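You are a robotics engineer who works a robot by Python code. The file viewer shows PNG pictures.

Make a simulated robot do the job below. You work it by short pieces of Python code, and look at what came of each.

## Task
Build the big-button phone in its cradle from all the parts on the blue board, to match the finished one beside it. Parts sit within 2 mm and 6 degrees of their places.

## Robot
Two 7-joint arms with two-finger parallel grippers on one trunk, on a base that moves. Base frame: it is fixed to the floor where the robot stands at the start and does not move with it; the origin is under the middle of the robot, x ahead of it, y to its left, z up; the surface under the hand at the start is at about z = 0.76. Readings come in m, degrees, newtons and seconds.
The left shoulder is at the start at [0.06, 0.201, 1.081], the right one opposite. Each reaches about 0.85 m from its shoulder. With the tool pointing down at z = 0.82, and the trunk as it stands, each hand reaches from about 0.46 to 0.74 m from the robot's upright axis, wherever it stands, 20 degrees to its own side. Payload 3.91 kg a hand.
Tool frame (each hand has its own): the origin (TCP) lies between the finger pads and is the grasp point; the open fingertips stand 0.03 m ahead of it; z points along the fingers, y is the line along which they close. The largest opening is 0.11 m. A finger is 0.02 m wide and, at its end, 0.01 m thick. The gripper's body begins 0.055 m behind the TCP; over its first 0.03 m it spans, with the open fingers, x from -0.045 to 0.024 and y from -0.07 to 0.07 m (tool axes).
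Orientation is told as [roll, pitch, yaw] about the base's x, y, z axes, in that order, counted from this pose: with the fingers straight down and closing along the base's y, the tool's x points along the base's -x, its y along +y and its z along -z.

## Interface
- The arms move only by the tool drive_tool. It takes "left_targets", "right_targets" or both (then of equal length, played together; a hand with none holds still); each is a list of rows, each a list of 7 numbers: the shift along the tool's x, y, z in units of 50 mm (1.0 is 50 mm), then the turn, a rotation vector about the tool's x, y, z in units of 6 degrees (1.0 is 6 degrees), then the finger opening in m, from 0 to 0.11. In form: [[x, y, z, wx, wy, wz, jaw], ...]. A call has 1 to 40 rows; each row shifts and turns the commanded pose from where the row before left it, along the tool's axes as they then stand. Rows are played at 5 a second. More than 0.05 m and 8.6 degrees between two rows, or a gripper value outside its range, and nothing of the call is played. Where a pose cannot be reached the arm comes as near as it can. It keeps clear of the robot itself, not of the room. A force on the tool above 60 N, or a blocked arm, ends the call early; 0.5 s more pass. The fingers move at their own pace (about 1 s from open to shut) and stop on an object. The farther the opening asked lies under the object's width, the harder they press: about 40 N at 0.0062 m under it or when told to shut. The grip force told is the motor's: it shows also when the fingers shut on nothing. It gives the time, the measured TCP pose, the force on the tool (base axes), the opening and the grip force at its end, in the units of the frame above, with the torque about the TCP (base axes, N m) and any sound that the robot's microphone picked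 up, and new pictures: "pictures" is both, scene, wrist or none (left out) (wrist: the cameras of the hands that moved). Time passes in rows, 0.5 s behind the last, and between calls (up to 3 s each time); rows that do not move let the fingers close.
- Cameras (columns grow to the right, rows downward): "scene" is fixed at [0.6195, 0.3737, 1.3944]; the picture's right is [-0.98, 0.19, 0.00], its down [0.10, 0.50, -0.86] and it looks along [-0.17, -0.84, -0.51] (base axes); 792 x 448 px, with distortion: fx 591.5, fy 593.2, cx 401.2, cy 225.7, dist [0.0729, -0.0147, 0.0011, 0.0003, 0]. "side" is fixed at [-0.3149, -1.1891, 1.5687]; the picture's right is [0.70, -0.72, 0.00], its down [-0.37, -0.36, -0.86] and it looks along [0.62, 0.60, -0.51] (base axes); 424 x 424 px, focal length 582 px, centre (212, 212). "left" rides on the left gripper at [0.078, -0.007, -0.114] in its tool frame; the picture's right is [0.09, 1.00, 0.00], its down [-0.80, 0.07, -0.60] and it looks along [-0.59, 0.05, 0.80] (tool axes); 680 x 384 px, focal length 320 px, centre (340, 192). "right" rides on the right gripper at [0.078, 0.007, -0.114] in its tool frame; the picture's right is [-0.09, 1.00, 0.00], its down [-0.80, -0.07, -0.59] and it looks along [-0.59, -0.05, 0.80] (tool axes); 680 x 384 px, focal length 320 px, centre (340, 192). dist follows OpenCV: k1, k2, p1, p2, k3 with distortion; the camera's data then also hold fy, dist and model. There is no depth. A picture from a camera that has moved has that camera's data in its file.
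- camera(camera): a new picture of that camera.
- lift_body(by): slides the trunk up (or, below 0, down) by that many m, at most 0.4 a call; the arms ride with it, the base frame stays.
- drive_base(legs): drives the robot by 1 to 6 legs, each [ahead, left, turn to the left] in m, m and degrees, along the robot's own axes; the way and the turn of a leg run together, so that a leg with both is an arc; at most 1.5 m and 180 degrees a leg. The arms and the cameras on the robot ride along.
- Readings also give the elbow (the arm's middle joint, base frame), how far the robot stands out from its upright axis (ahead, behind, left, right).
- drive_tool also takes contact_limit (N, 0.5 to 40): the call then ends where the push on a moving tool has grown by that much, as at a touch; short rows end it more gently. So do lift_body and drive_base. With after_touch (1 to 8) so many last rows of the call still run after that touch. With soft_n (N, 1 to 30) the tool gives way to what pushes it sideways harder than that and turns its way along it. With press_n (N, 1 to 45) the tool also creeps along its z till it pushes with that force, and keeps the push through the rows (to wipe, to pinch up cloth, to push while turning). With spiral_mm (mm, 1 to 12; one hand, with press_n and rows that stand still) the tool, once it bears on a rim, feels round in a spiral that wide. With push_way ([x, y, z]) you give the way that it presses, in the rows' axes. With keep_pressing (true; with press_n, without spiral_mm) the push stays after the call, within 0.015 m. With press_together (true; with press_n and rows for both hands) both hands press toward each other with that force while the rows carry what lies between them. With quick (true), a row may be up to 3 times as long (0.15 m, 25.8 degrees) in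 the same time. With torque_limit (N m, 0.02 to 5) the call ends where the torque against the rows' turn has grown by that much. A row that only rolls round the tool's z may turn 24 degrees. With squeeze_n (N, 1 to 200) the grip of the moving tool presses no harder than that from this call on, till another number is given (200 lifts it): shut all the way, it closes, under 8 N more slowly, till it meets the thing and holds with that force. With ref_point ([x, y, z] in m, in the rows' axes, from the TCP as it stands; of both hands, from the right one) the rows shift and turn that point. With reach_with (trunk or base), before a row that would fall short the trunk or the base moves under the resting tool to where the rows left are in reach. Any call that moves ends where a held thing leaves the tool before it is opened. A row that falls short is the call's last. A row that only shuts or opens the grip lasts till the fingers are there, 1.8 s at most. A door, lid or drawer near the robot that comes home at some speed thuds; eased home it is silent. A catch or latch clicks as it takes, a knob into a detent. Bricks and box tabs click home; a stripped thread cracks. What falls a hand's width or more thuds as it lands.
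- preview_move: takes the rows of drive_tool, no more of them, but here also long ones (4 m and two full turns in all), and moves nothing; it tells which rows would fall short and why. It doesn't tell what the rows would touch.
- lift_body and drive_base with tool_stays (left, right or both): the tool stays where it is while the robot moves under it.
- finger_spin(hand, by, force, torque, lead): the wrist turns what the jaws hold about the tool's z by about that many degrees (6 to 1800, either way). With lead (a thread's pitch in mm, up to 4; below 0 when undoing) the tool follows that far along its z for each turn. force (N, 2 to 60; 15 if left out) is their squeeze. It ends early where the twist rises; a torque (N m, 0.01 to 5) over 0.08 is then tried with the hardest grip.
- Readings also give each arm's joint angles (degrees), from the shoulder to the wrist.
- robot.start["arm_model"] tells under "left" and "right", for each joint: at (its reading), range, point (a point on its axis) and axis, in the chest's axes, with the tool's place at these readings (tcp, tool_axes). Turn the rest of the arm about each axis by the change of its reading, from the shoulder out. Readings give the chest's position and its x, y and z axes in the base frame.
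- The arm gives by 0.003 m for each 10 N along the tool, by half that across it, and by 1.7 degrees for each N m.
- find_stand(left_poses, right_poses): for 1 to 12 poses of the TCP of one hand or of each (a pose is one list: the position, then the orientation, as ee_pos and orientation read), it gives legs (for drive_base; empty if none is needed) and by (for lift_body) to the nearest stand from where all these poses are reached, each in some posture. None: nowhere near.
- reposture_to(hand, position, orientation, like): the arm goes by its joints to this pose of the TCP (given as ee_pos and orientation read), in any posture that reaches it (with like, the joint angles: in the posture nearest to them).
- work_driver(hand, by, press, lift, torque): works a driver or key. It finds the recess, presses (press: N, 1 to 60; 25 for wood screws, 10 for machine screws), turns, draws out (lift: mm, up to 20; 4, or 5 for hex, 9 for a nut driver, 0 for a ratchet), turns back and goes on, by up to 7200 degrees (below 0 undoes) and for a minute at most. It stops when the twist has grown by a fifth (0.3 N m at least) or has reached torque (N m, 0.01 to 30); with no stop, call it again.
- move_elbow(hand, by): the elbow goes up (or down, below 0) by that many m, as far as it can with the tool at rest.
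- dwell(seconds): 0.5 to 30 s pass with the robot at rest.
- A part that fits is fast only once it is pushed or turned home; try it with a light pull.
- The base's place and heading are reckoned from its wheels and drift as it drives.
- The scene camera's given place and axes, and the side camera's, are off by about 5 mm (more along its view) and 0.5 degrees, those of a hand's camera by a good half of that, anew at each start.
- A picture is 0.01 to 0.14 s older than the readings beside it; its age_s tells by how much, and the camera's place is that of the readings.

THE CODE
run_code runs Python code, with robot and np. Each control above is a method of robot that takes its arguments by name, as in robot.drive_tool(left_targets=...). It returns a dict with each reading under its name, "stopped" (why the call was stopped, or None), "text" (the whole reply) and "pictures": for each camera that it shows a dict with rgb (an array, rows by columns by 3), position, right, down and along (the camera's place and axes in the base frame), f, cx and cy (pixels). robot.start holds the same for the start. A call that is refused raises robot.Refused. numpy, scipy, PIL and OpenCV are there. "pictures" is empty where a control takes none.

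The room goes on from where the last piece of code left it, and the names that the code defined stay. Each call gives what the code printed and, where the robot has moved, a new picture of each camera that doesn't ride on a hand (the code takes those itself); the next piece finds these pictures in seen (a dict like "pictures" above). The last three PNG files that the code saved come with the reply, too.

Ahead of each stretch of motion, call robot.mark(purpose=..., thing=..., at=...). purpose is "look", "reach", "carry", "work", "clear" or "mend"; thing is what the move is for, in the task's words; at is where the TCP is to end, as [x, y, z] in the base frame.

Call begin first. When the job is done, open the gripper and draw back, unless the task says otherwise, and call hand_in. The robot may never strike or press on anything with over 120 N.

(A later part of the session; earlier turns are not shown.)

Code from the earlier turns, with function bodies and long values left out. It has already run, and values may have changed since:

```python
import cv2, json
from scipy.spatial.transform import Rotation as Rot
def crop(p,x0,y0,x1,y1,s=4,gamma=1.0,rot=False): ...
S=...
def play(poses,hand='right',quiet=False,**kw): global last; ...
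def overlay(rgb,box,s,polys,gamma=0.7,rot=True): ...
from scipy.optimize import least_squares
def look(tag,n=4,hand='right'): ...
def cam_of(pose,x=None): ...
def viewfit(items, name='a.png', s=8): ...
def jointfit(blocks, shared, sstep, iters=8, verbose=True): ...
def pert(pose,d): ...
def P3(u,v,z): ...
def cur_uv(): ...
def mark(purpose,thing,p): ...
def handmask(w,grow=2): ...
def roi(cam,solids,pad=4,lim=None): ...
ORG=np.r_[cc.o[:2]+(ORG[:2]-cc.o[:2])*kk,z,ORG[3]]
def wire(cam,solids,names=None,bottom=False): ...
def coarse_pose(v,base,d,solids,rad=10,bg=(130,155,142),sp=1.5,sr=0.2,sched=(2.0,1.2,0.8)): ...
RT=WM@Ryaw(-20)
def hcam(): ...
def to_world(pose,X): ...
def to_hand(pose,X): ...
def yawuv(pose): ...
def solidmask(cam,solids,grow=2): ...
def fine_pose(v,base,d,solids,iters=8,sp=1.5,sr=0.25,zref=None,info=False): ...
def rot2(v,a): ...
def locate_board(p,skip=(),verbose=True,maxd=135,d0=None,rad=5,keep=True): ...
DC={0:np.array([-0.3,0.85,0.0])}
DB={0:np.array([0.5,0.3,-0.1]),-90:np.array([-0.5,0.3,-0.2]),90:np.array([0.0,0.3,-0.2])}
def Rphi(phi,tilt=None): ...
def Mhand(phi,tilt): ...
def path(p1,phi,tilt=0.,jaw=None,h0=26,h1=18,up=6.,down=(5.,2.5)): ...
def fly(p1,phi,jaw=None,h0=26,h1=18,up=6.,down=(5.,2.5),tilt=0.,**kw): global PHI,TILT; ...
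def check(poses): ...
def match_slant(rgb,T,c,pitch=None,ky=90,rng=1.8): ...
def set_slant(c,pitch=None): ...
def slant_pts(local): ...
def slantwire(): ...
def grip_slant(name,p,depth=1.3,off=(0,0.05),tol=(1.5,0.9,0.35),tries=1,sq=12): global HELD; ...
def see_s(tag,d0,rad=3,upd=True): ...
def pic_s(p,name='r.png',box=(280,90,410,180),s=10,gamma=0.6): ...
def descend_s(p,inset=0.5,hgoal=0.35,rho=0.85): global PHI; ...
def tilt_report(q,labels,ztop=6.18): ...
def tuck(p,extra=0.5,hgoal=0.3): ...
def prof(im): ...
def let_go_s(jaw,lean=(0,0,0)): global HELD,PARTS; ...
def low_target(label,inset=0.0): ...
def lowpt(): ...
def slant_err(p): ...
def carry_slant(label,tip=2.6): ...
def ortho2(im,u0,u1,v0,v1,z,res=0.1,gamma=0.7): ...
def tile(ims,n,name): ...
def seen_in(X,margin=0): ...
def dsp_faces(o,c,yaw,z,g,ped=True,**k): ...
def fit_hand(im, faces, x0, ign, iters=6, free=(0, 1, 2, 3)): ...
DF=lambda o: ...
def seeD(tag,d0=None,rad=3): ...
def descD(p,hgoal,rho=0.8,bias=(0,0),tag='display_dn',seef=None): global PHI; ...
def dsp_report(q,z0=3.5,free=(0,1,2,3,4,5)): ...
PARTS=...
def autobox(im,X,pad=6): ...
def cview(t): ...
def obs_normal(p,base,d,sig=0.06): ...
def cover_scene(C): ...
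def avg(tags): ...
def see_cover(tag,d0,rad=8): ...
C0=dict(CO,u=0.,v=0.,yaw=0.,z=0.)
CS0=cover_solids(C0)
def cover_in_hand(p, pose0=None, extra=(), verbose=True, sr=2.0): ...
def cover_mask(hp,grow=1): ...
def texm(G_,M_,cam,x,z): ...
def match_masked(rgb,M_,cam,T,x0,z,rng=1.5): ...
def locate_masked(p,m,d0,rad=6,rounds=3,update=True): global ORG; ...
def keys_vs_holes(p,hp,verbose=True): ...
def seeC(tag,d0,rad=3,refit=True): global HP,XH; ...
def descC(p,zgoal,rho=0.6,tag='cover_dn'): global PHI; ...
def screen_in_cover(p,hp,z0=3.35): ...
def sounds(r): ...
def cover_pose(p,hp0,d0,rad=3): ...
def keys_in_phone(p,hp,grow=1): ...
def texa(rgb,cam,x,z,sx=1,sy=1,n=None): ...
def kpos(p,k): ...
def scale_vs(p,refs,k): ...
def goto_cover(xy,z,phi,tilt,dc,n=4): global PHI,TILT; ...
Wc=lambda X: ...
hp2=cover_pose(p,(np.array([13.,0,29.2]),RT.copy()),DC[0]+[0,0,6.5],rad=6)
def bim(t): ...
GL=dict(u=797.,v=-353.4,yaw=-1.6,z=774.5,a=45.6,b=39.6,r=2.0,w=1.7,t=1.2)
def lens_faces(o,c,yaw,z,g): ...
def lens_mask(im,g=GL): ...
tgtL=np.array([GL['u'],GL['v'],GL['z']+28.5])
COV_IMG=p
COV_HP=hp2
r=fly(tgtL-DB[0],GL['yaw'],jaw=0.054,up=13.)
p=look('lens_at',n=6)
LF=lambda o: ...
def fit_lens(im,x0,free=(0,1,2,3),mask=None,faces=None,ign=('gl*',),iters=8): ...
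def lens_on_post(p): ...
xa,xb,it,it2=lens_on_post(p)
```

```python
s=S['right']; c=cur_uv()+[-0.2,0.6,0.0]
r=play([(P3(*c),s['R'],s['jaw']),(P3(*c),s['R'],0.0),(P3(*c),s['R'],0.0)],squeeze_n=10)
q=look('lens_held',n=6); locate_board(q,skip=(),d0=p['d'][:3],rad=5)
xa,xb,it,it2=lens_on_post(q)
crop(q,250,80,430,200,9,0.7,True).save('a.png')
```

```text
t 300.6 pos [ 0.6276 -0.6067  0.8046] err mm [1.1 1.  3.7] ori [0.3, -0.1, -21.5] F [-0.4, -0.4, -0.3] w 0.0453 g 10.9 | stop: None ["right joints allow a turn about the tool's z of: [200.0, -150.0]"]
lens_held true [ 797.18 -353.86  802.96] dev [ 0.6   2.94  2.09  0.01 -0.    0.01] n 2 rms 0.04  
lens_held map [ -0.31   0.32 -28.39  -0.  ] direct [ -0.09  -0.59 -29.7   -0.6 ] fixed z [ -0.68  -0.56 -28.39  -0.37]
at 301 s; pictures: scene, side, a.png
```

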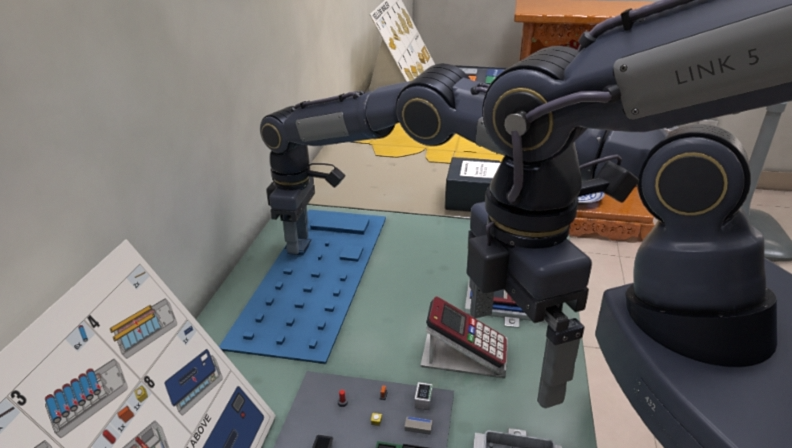

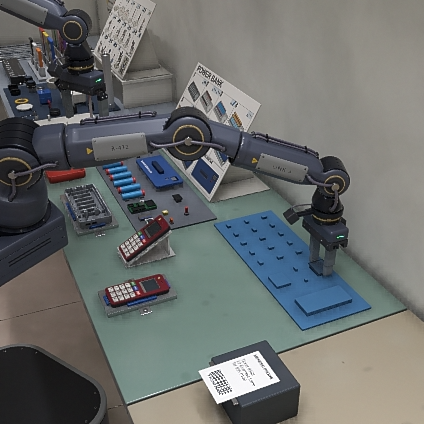

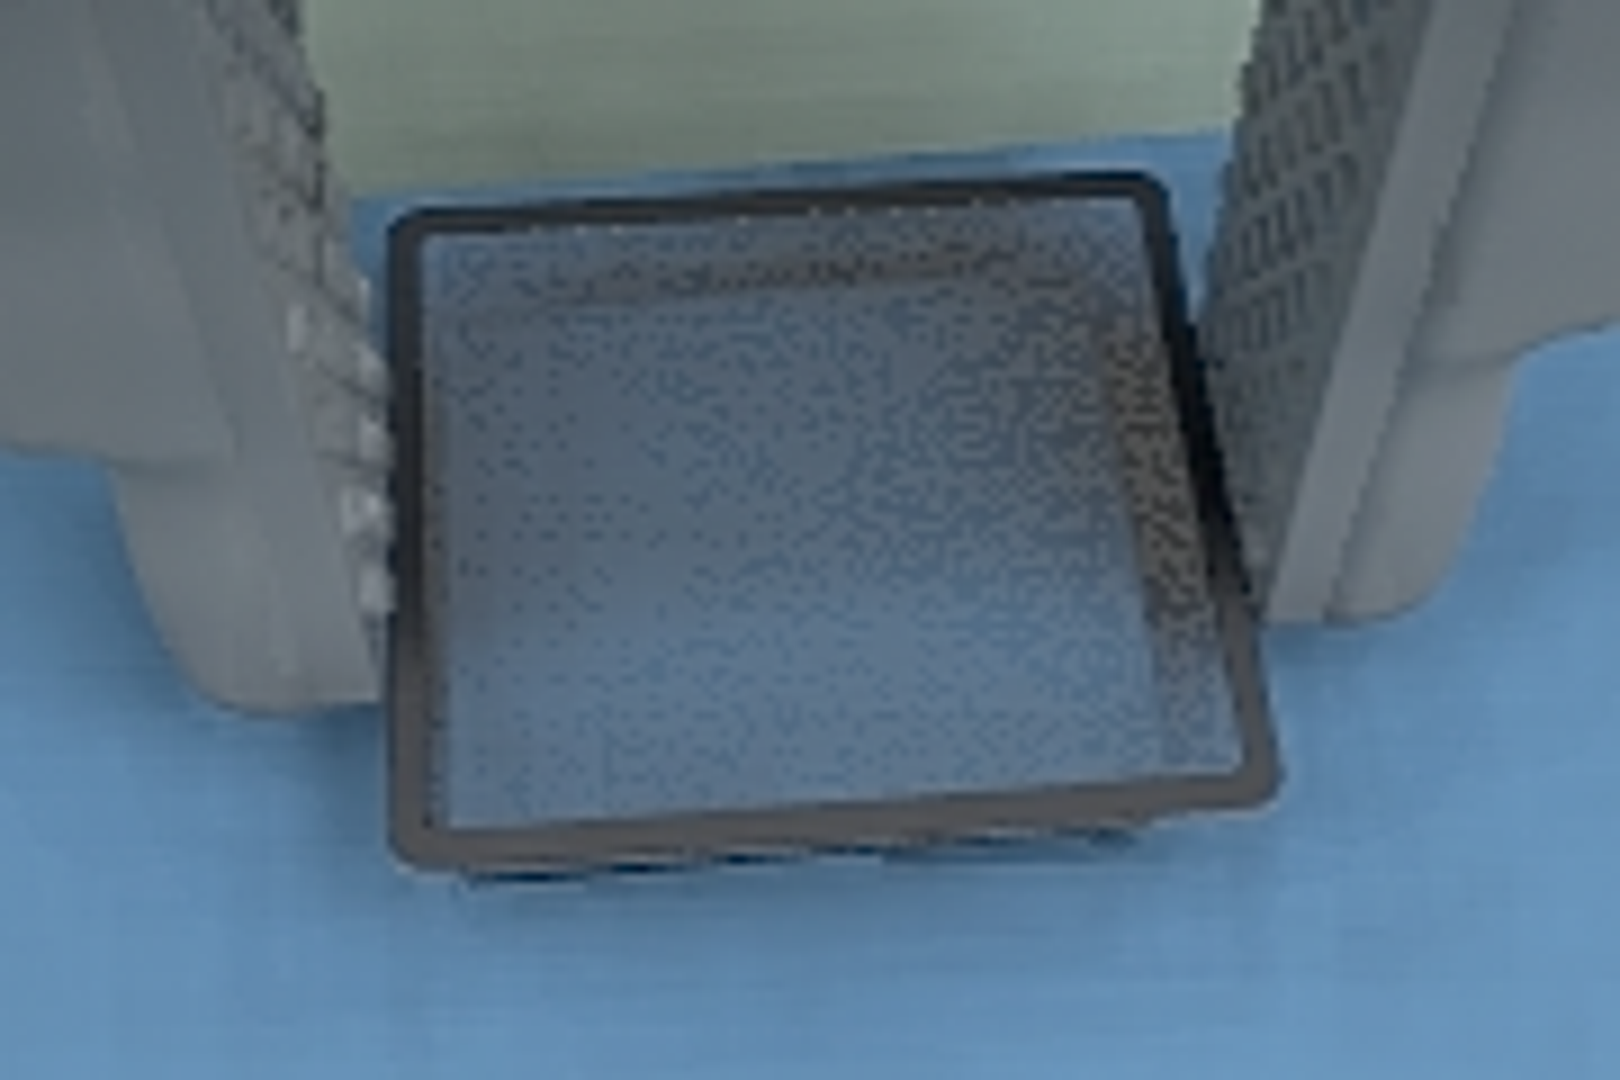

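```python
def lensmask_hand(x):
    cam=hcam(); m=np.ones((384,680),np.float32)
    post=1-solidmask(cam,[solid(place(rect(33,37),x,x[3]),x[2]-9.5,x[2]-2.6,'a')],1)
    outer=1-solidmask(cam,[solid(place(rect(GL['b'],GL['a']),x,x[3]),x[2],x[2],'a')],0)
    return 1-post*(1-outer)
x0=np.array([-0.5,0.1,-28.2,0,0,0]); m=lensmask_hand(x0)
for free in ((0,1,3),(0,1,2,3),(0,1,2,3,4,5)):
    x,it=fit_lens(q,x0,free=free,mask=m,iters=10); print(free,x.round(2))
# size with the depth fixed
def lens_size(im,x0,m):
    ks=['a','b','w']
    def fn(v,sh):
        x=x0.copy(); x[[0,1,3]]=v; R=Rot.from_euler('ZXY',x[3:6],degrees=True).as_matrix(); cam=cam_of((-R.T@x[:3],R.T@RT)); return cam,lens_faces(cam.o,[0,0],0,0,dict(GL,**dict(zip(ks,sh))))
    s0=[GL[k] for k in ks]; b=dict(x=x0[[0,1,3]].copy(),step=np.array([0.15,0.15,0.2]),fn=fn); b['patch']=Patch(im['rgb'],*fn(b['x'],s0),pad=3,ign=('gl*',),mask=handmask(im['w'],1)*m)
    sh=jointfit([b],s0,0.2,iters=8,verbose=False); print(b['x'].round(2),sh.round(2))
lens_size(q,x0,m)
cam=it[1]; pol=[(cam.proj(np.c_[np.vstack([P,P[:1]]),np.zeros(len(P)+1)]),(255,0,0)) for P in (rect(GL['b'],GL['a'],2),rect(GL['b']-2*GL['w'],GL['a']-2*GL['w']))]
overlay(q['rgb'],(275,95,405,190),12,pol,0.7).save('a.png')
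```

```text
(0, 1, 3) [ -0.52   0.   -28.2   -0.33   0.     0.  ]
(0, 1, 2, 3) [  0.02  -0.02 -29.63  -0.43   0.     0.  ]
(0, 1, 2, 3, 4, 5) [ -0.29  -0.18 -28.24   0.61   2.96  -1.92]
[-0.25  0.07 -0.71] [45.77 40.54  2.11]
at 301 s; pictures: a.png
```

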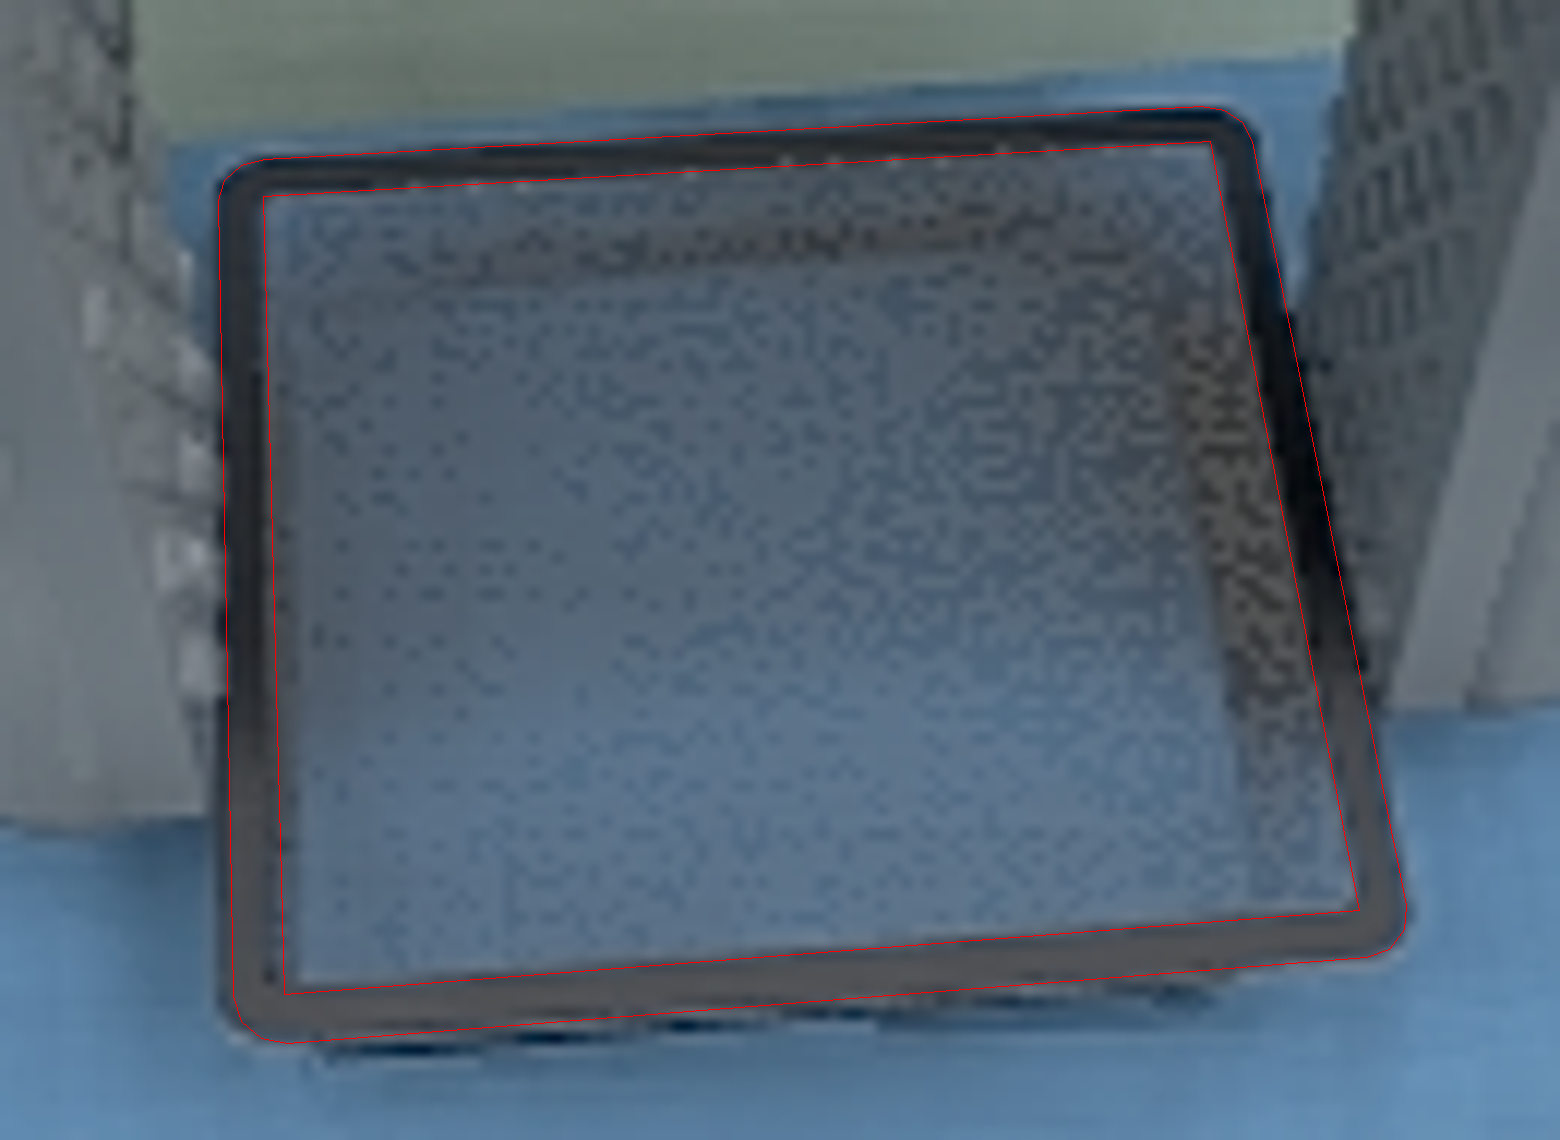

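```python
def edgefit(im,x0,segs,free,gamma=1.0,rng=1.6,verbose=True,iters=4,cam0=None):
    # segs: (P0,P1,sign) in the part's frame; sign: +1 brighter to the left of P0->P1 as projected (auto by normal given)
    I=im['rgb'].astype(np.float32)@np.array([0.299,0.587,0.114],np.float32); x=np.array(x0,float); free=list(free); hm=handmask(im['w'],1)
    def camx(x):
        R=Rot.from_euler('ZXY',x[3:6],degrees=True).as_matrix(); return cam_of((-R.T@x[:3],R.T@RT))
    for it in range(iters):
        cam=camx(x); obs=[]
        for P0,P1,N,sg in segs:
            P0,P1,N=map(np.array,(P0,P1,N)); n=max(2,int(np.linalg.norm(P1-P0)/2.5)); 
            for k in range(n):
                Xs=P0+(P1-P0)*((k+np.linspace(0.05,0.95,8))/n)[:,None]; uv=cam.proj(Xs); t=uv[-1]-uv[0]; t/=np.linalg.norm(t); nn=np.array([-t[1],t[0]])
                if nn@(cam.proj(Xs[0]+0.1*N)-uv[0])<0: nn=-nn
                if hm[int(uv[4,1]),int(uv[4,0])]==0: continue
                o=np.arange(-rng-0.6,rng+0.61,0.1); G_=(uv[:,None,:]+o[None,:,None]*nn).astype(np.float32)-0.5
                pr=cv2.remap(I,G_[...,0],G_[...,1],cv2.INTER_CUBIC).mean(0); g=sg*(pr[12:]-pr[:-12]); j=g.argmax()
                if g[j]>12 and 0<j<len(g)-1:
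                    w=np.clip(g-0.6*g[j],0,None); obs.append((Xs.mean(0),uv.mean(0)+nn*(w@o[6:-6])/w.sum(),nn,min(g[j],40)/40))
        X,UV,NN,W=map(np.array,zip(*obs))
        def res(v):
            y=x.copy(); y[free]=v; return ((camx(y).proj(X)-UV)*NN).sum(1)*W
        o=least_squares(res,x[free],loss='soft_l1',f_scale=0.15); x[free]=o.x
    cov=np.linalg.inv(o.jac.T@o.jac)*np.mean(o.fun**2)
    if verbose: print(im['tag'],x.round(2),'n',len(X),'rms %.2f'%np.sqrt(np.mean(o.fun**2)),'sd',np.sqrt(np.diag(cov)).round(2))
    return x,camx(x)
def lens_segs(g=GL,left_in=False,near_in=True):
    a,b,w,t=g['a']/2,g['b']/2,g['w'],g['t']
    S_=[((b,-a+3,0),(b,a-3,0),(1,0,0),1),((-b,-a+2.5,-t),(-b,-a+8,-t),(-1,0,0),1),
        ((-b+2.5,a,0),(-12,a,0),(0,1,0),1),((12,a,0),(b-2.5,a,0),(0,1,0),1),((-b+2.5,-a,0),(-12,-a,0),(0,-1,0),1),((12,-a,0),(b-2.5,-a,0),(0,-1,0),1),
        ((b-w,-a+3,0),(b-w,a-3,0),(-1,0,0),1),((-b+3,-a+w,0),(-12,-a+w,0),(0,1,0),1),((12,-a+w,0),(b-3,-a+w,0),(0,1,0),1),((12,a-w,0),(b-3,a-w,0),(0,-1,0),1)]
    if near_in: S_.append(((-b+w,-a+3,0),(-b+w,a-3,0),(1,0,0),1))
    if left_in: S_.append(((-b+3,a-w,0),(-12,a-w,0),(0,-1,0),1))
    return S_
xa,_=edgefit(p,[-0.4,0.75,-28.3,0,0,0],lens_segs(),range(6))
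xa,_=edgefit(p,[-0.4,0.75,-28.3,0,0,0],lens_segs(),range(4))
xh,cam=edgefit(q,[-0.5,0.0,-27.7,0,2,0],lens_segs(),range(6))
xh,cam=edgefit(q,[-0.5,0.0,-27.7,0,2,0],lens_segs(),range(5))
pol=[(cam.proj(np.c_[np.vstack([P,P[:1]]),np.zeros(len(P)+1)]),(255,0,0)) for P in (rect(GL['b'],GL['a'],2),rect(GL['b']-2*GL['w'],GL['a']-2*GL['w']))]
overlay(q['rgb'],(275,95,405,190),12,pol,0.7).save('a.png')
```

```text
lens_at [ -0.09   0.81 -27.8   -0.23  -0.14   0.98] n 48 rms 0.13 sd [0.1  0.04 0.2  0.12 0.24 0.26]
lens_at [ -0.08   0.76 -28.12  -0.07   0.     0.  ] n 47 rms 0.16 sd [0.15 0.04 0.22 0.1 ]
lens_held [ -0.88   0.05 -26.76  -0.04   1.91  -0.24] n 58 rms 0.14 sd [0.13 0.05 0.25 0.13 0.25 0.21]
lens_held [ -1.     0.08 -26.52  -0.03   1.94   0.  ] n 58 rms 0.15 sd [0.07 0.04 0.12 0.12 0.25]
at 301 s; pictures: a.png
```

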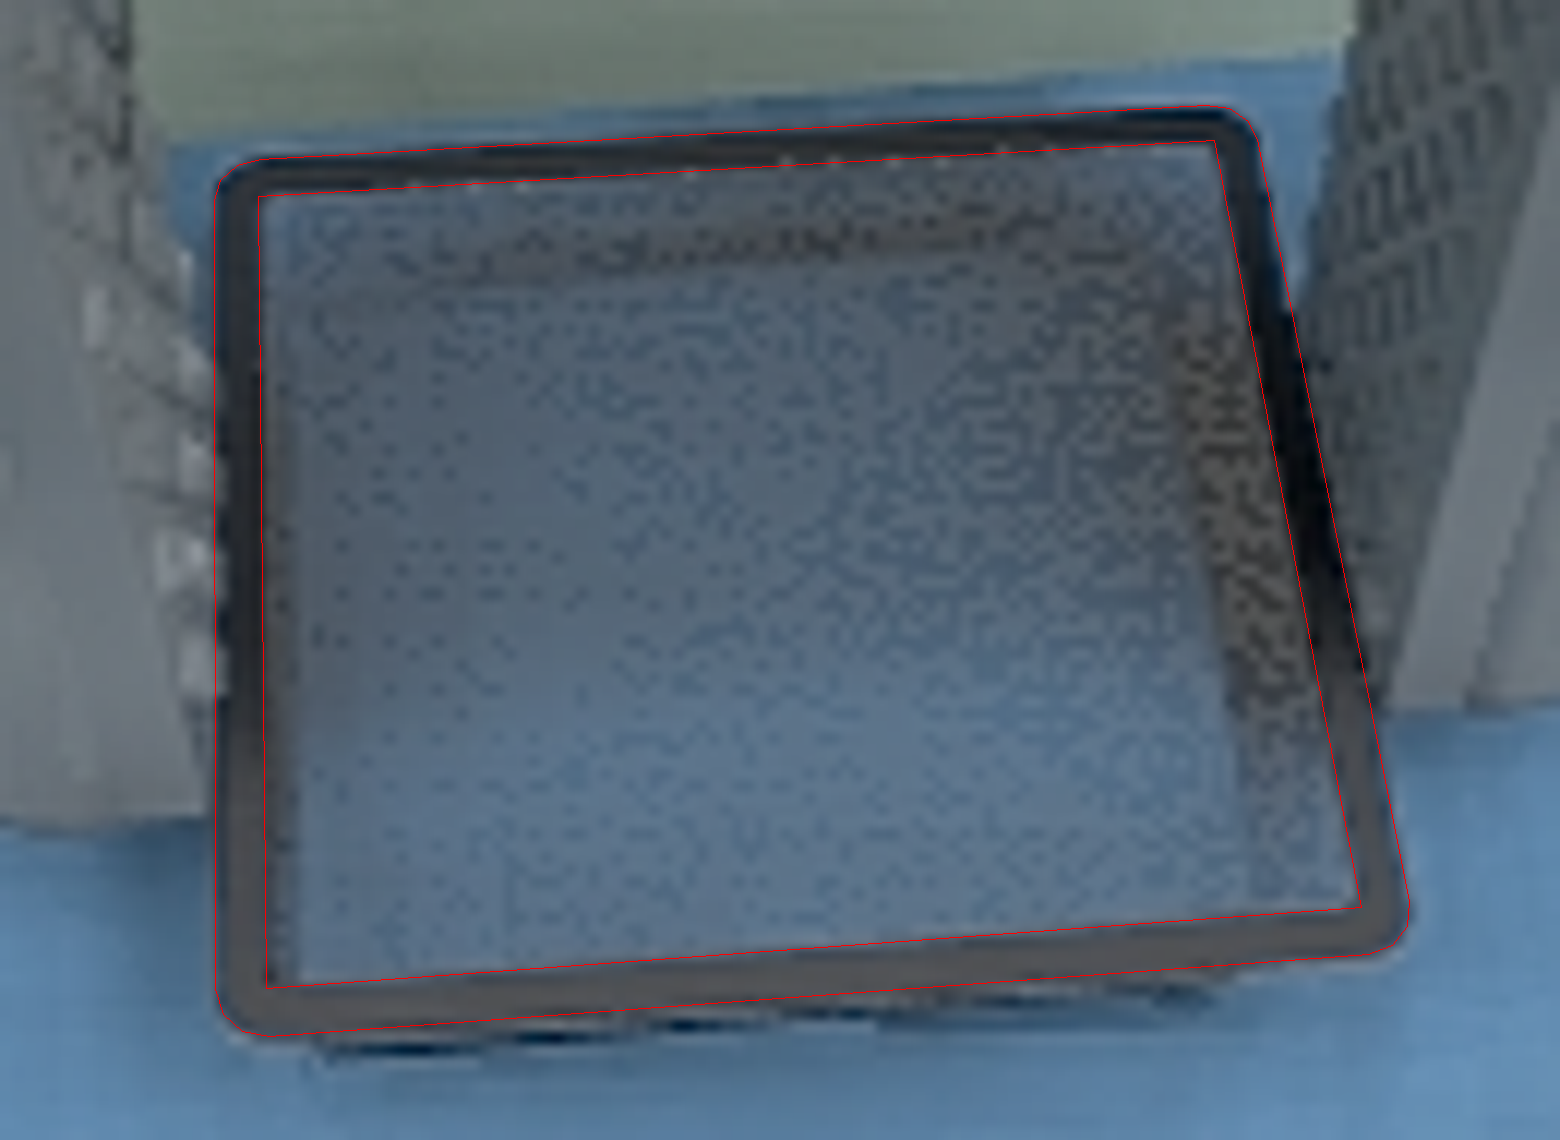

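```python
XL_=np.array([-0.85,0.06,-26.8,-0.04,1.92,0.0])
Wc=lambda X:to_world(COV_IMG['pose'],to_hand(COV_HP,X))
wc=Wc([C0['wx'],0,0]); cyaw=np.degrees(np.arctan2(*(Wc([50,0,0])-Wc([-50,0,0]))[[1,0]])); print(wc,cyaw)
ZT=ORG[2]+4.55; DC[0]=np.array([-0.3,3.4,2.2])
phi=cyaw-XL_[3]; tgt=np.r_[wc[:2]-rot2(XL_[:2],phi),ZT+29.65+3.5]
mark('carry','display lens',P3(*(tgt-[0,0,3.5])))
r=fly(tgt-DC[0],phi); print(sounds(r))
KEYS_C=[dict(s,poly=s['poly']+[C0['kx'],0],z0=-1.3,z1=s['z1']+0.73-4.55) for s in PARTS if s['name'] in('cap','capB','capG','capR','cap*','capB*','capG*','capR*')]
def lens_solid(x): return [solid(place(rect(GL['b']+1,GL['a']+1),x,x[3]),x[2]-2.0,x[2]+1.0,'a')]
def see_on_cover(tag,hp0,mask_solids,rad=5,n=6):
    p=look(tag,n=n); so=KEYS_C+CS0; m=handmask(p['w'])*(solidmask(hcam(),mask_solids,2) if len(mask_solids) else 1)
    v=View(p['rgb'],roi(cam_of(hp0),CS0,6),m); d=np.zeros(6)
    if rad: d,nc=coarse_pose(v,hp0,d,so,rad=rad,bg=(200,200,208),sr=0.05,sched=(1.2,0.8))
    d,c=fine_pose(v,hp0,d,so,sp=3,sr=0.15,zref=0.,iters=12); hp=pert(hp0,d); p.update(hp=hp,cv=v)
    print(tag,'TCP in cover frame',hp[0].round(2),'rot',Rot.from_matrix(hp[1]@RT.T).as_euler('ZXY',degrees=True).round(2),'cost %.2f'%c); return p
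def lens_err(p,x):
    X=to_world(p['hp'],x[:3]); e=np.r_[C0['wx']-X[0],-X[1],X[2],-(yawuv(p['hp'])+x[3])]
    print('   lens to go (u,v), top above cover, dyaw',e.round(2),'| fingertips above cover %.2f'%(p['hp'][0][2]-29.65)); p['err']=e; return e
def lenspic(p,x,name='a.png'):
    R=Rot.from_euler('ZXY',x[3:6],degrees=True).as_matrix(); cam=cam_of((-R.T@x[:3],R.T@RT))
    pol=[(cam.proj(np.c_[np.vstack([P,P[:1]]),np.zeros(len(P)+1)]),(255,255,0)) for P in (rect(GL['b'],GL['a'],2),rect(GL['b']-2*GL['w'],GL['a']-2*GL['w']))]
    overlay(p['rgb'],(255,60,425,215),9,pol+[(a,(0,255,255)) for a,_ in wire(cam_of(p['hp']),CS0[:1])],0.7).save(name)
p=see_on_cover('lens_hov',(np.array([C0['wx']+0.85,0,33.15]),RT.copy()),lens_solid(XL_)); lens_err(p,XL_); lenspic(p,XL_)
```

```text
[ 417.41359052 -256.18479144  782.19677863] -1.3086513722773045
t 303.8 pos [ 0.3045 -0.383   0.8141] err mm [-0.   4.2  0.9] ori [0.0, 0.1, -21.4] F [0.2, -0.2, 0.8] w 0.0453 g 10.2 | stop: None ["right joints allow a turn about the tool's z of: [280.0, -210.0]"]
[]
lens_hov TCP in cover frame [29.22  1.25 32.14] rot [-0.09 -0.06  0.6 ] cost 0.86
   lens to go (u,v), top above cover, dyaw [-0.21 -1.28  5.35  0.13] | fingertips above cover 2.49
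at 304 s; pictures: scene, side, a.png
```

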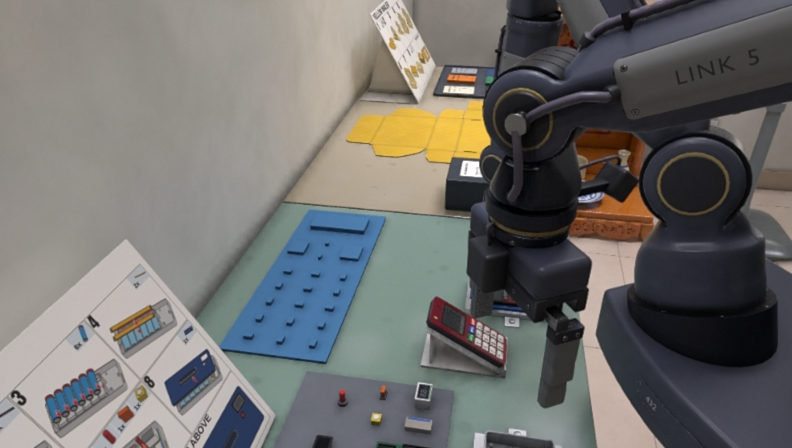

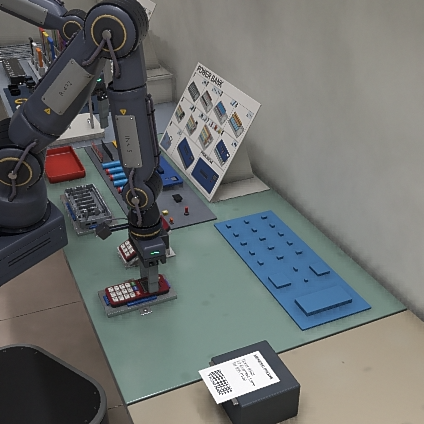

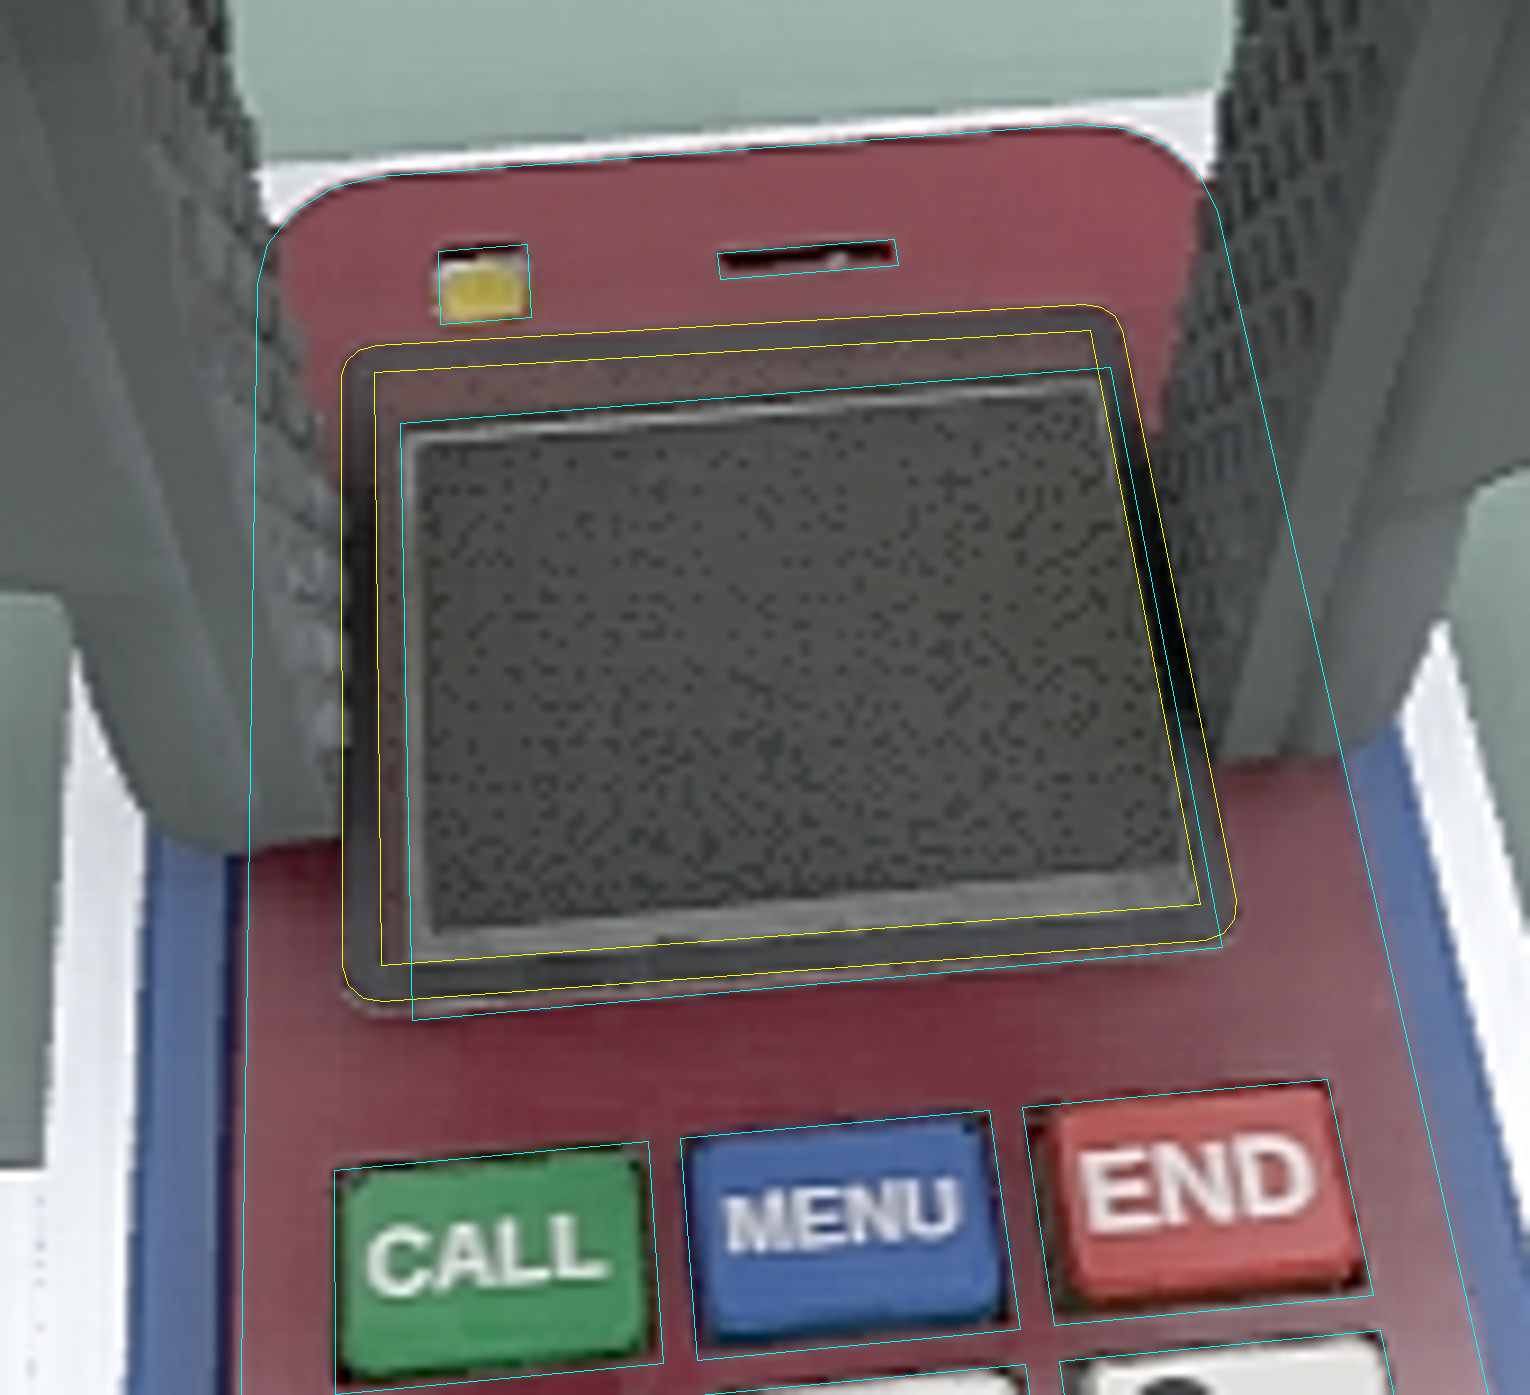

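```python
s=S['right']; c=cur_uv(); D=np.array([-0.3,-0.55,0.0])
r=play([(P3(*(c+D*k+[0,0,z])),s['R'],s['jaw']) for k,z in ((0.8,-1.2),(1,-2.4),(1,-3.3))]); print(sounds(r),np.round(r['right_torque'],3))
p=see_on_cover('lens_dn',(p['hp'][0]+[-0.3,-1,-2.5],RT.copy()),lens_solid(XL_),rad=3); lens_err(p,XL_); lenspic(p,XL_)
```

```text
t 304.6 pos [ 0.3039 -0.3842  0.813 ] err mm [-0.1  3.4  3.1] ori [0.0, 0.1, -21.4] F [0.1, 0.3, -0.5] w 0.0453 g 10.1 | stop: None ["right joints allow a turn about the tool's z of: [280.0, -210.0]"]
[] [ 0.   -0.01  0.  ]
lens_dn TCP in cover frame [29.02  0.77 29.65] rot [-0.11 -0.17  0.18] cost 1.13
   lens to go (u,v), top above cover, dyaw [-0.21 -0.75  2.85  0.15] | fingertips above cover -0.00
at 305 s; pictures: scene, side, a.png
```

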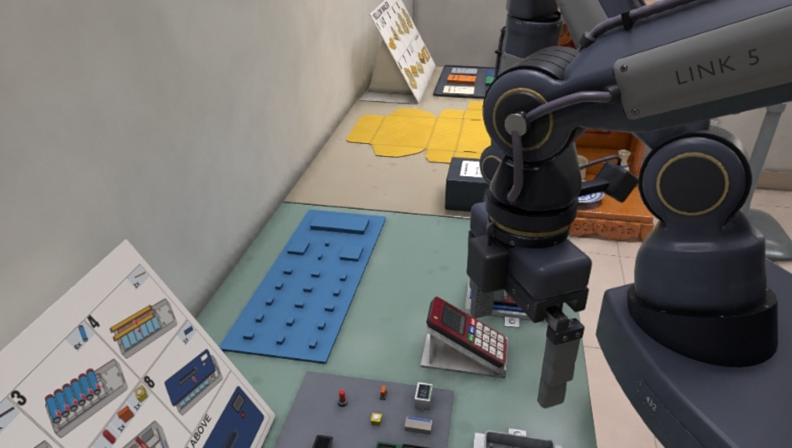

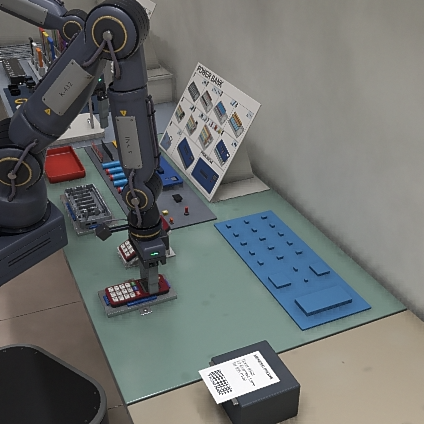

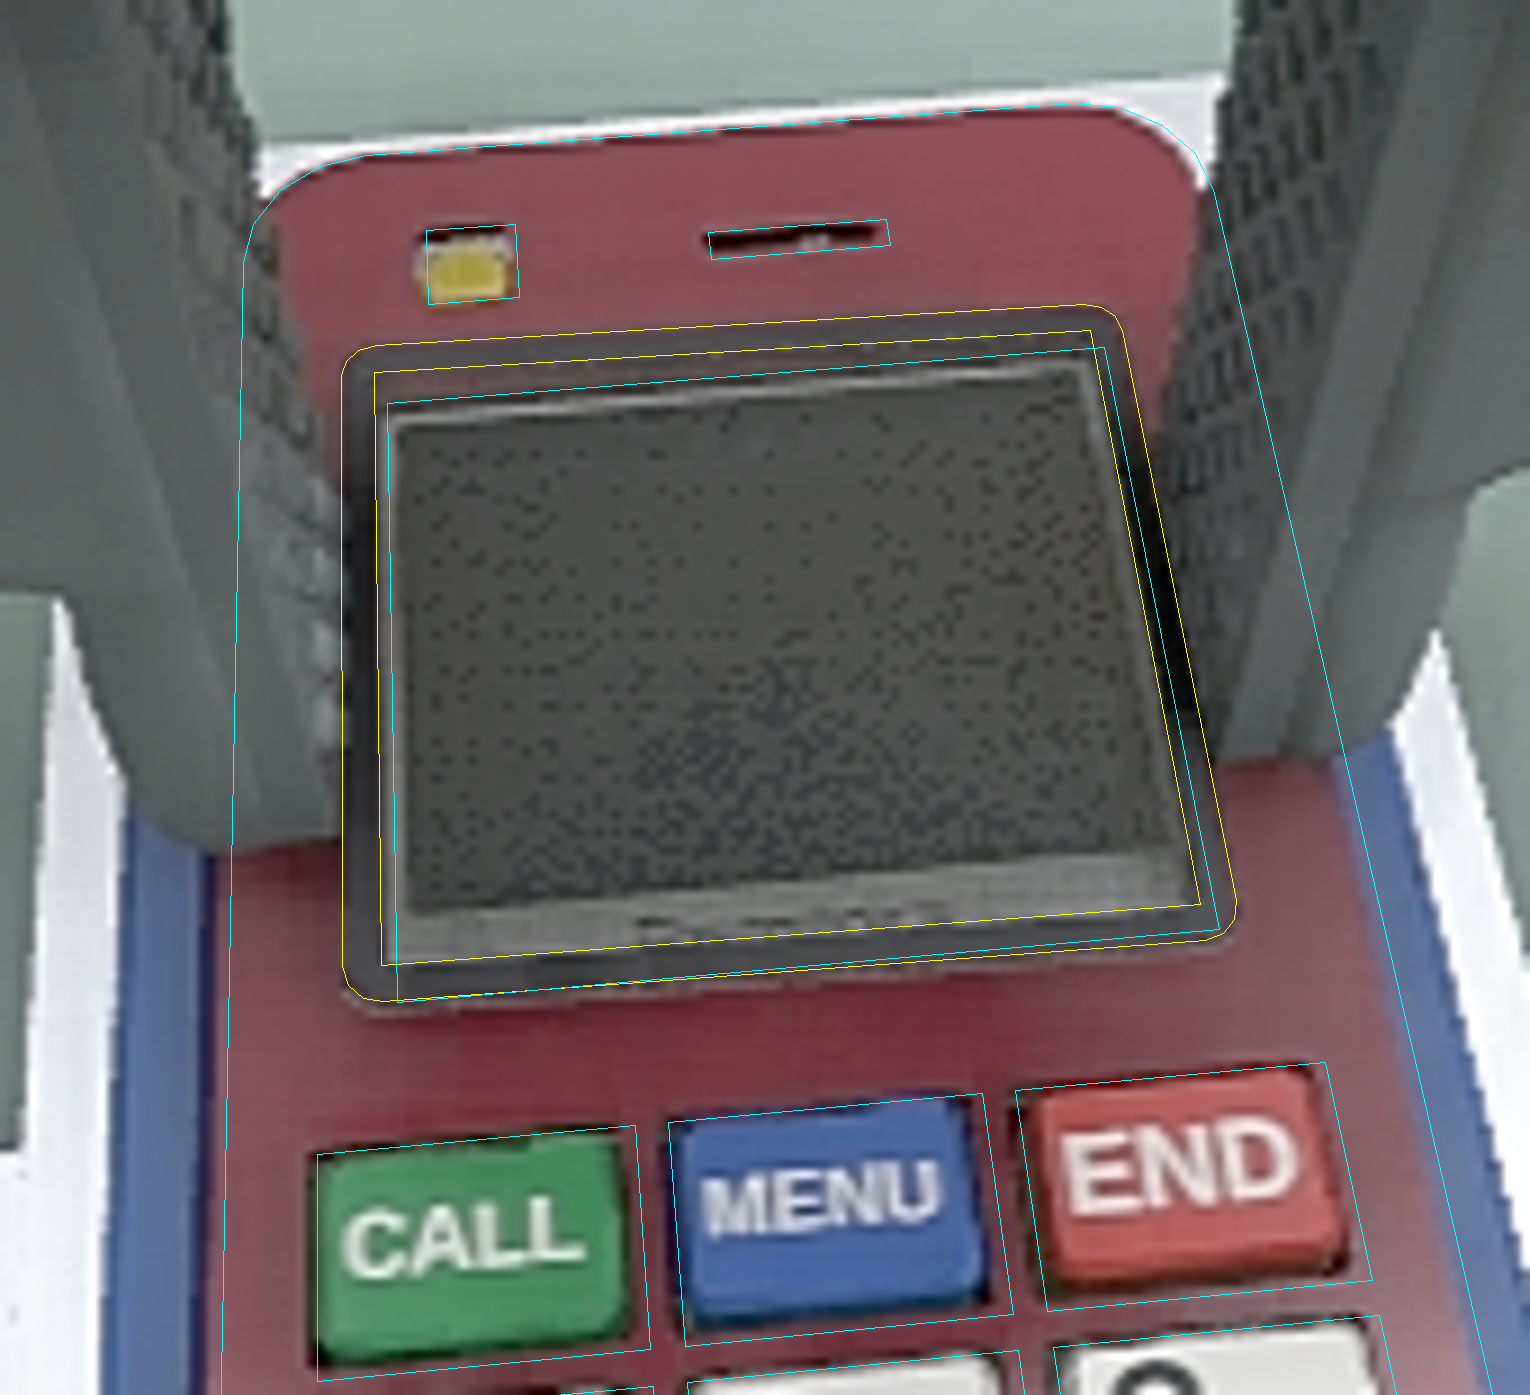

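```python
def refit_cover(p,inits,mask_solids,sr=0.15):
    so=KEYS_C+CS0; m=handmask(p['w'])*(solidmask(hcam(),mask_solids,2) if len(mask_solids) else 1); best=None
    for t in inits:
        hp0=(np.array(t,float),Rot.from_euler('y',0.3,degrees=True).as_matrix()@RT); v=View(p['rgb'],roi(cam_of(hp0),CS0,6),m)
        d,c=fine_pose(v,hp0,np.zeros(6),so,sp=3,sr=sr,zref=0.,iters=16); hp=pert(hp0,d)
        print('   ',np.round(t,1),'->',hp[0].round(2),Rot.from_matrix(hp[1]@RT.T).as_euler('ZXY',degrees=True).round(2),round(c,3))
        if best is None or c<best[0]: best=(c,hp)
    p['hp']=best[1]; return best[1]
refit_cover(p,[(29,0.1,29.9),(29,-0.2,29.6),(29.1,0.2,30.3)],lens_solid(XL_)); lens_err(p,XL_); lenspic(p,XL_)
```

```text
[29.   0.1 29.9] -> [28.71  0.22 30.19] [-0.14 -0.26  0.28] 0.817
    [29.  -0.2 29.6] -> [28.71  0.23 30.15] [-0.11 -0.26  0.26] 0.824
    [29.1  0.2 30.3] -> [28.78  0.13 30.22] [-0.21 -0.21  0.35] 0.848
   lens to go (u,v), top above cover, dyaw [ 0.15 -0.16  3.39  0.18] | fingertips above cover 0.54
at 305 s; pictures: a.png
```

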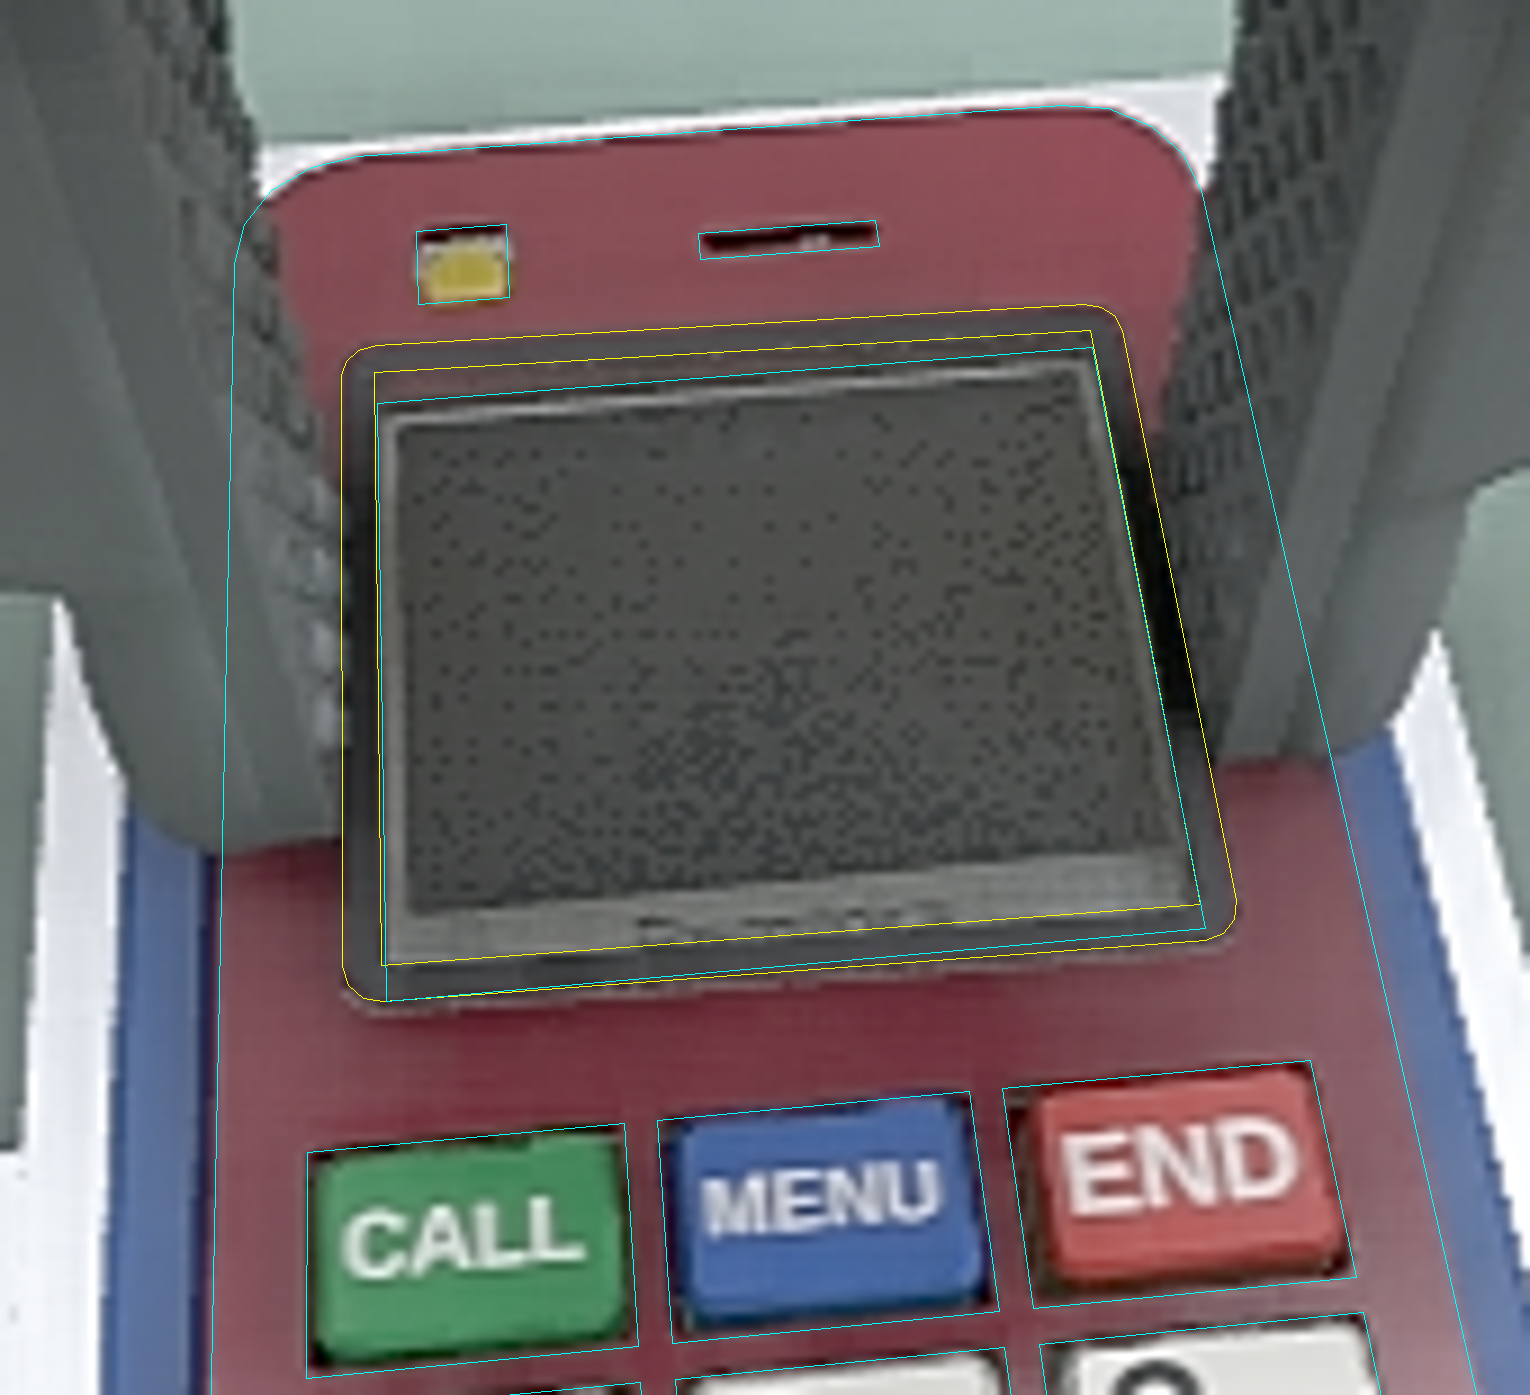

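```python
s=S['right']; c=cur_uv()
r=play([(P3(*(c+[0.05,-0.05,-0.9])),s['R'],s['jaw'])]); print(sounds(r),np.round(r['right_torque'],3))
p=look('lens_dn2',n=6); refit_cover(p,[(28.7,0.1,29.7),(28.3,-0.4,29.7),(29.1,0.6,29.7),(29.1,-0.4,29.7),(28.3,0.6,29.7)],lens_solid(XL_)); lens_err(p,XL_); lenspic(p,XL_)
```

```text
t 305.0 pos [ 0.3041 -0.3846  0.813 ] err mm [0. 3. 4.] ori [0.0, 0.1, -21.4] F [0.0, -0.4, 1.4] w 0.0453 g 10.1 | stop: None ["right joints allow a turn about the tool's z of: [280.0, -210.0]"]
[] [-0.07  0.03  0.01]
    [28.7  0.1 29.7] -> [28.67 -0.02 29.71] [-0.09 -0.21  0.38] 0.804
    [28.3 -0.4 29.7] -> [28.64 -0.07 29.6 ] [-0.08 -0.17  0.25] 0.803
    [29.1  0.6 29.7] -> [28.75 -0.09 29.81] [-0.19 -0.14  0.54] 0.849
    [29.1 -0.4 29.7] -> [28.7  -0.12 29.67] [-0.14 -0.15  0.35] 0.827
    [28.3  0.6 29.7] -> [28.67  0.02 29.79] [-0.08 -0.19  0.45] 0.824
   lens to go (u,v), top above cover, dyaw [0.21 0.09 2.8  0.13] | fingertips above cover -0.05
at 305 s; pictures: scene, side, a.png
```

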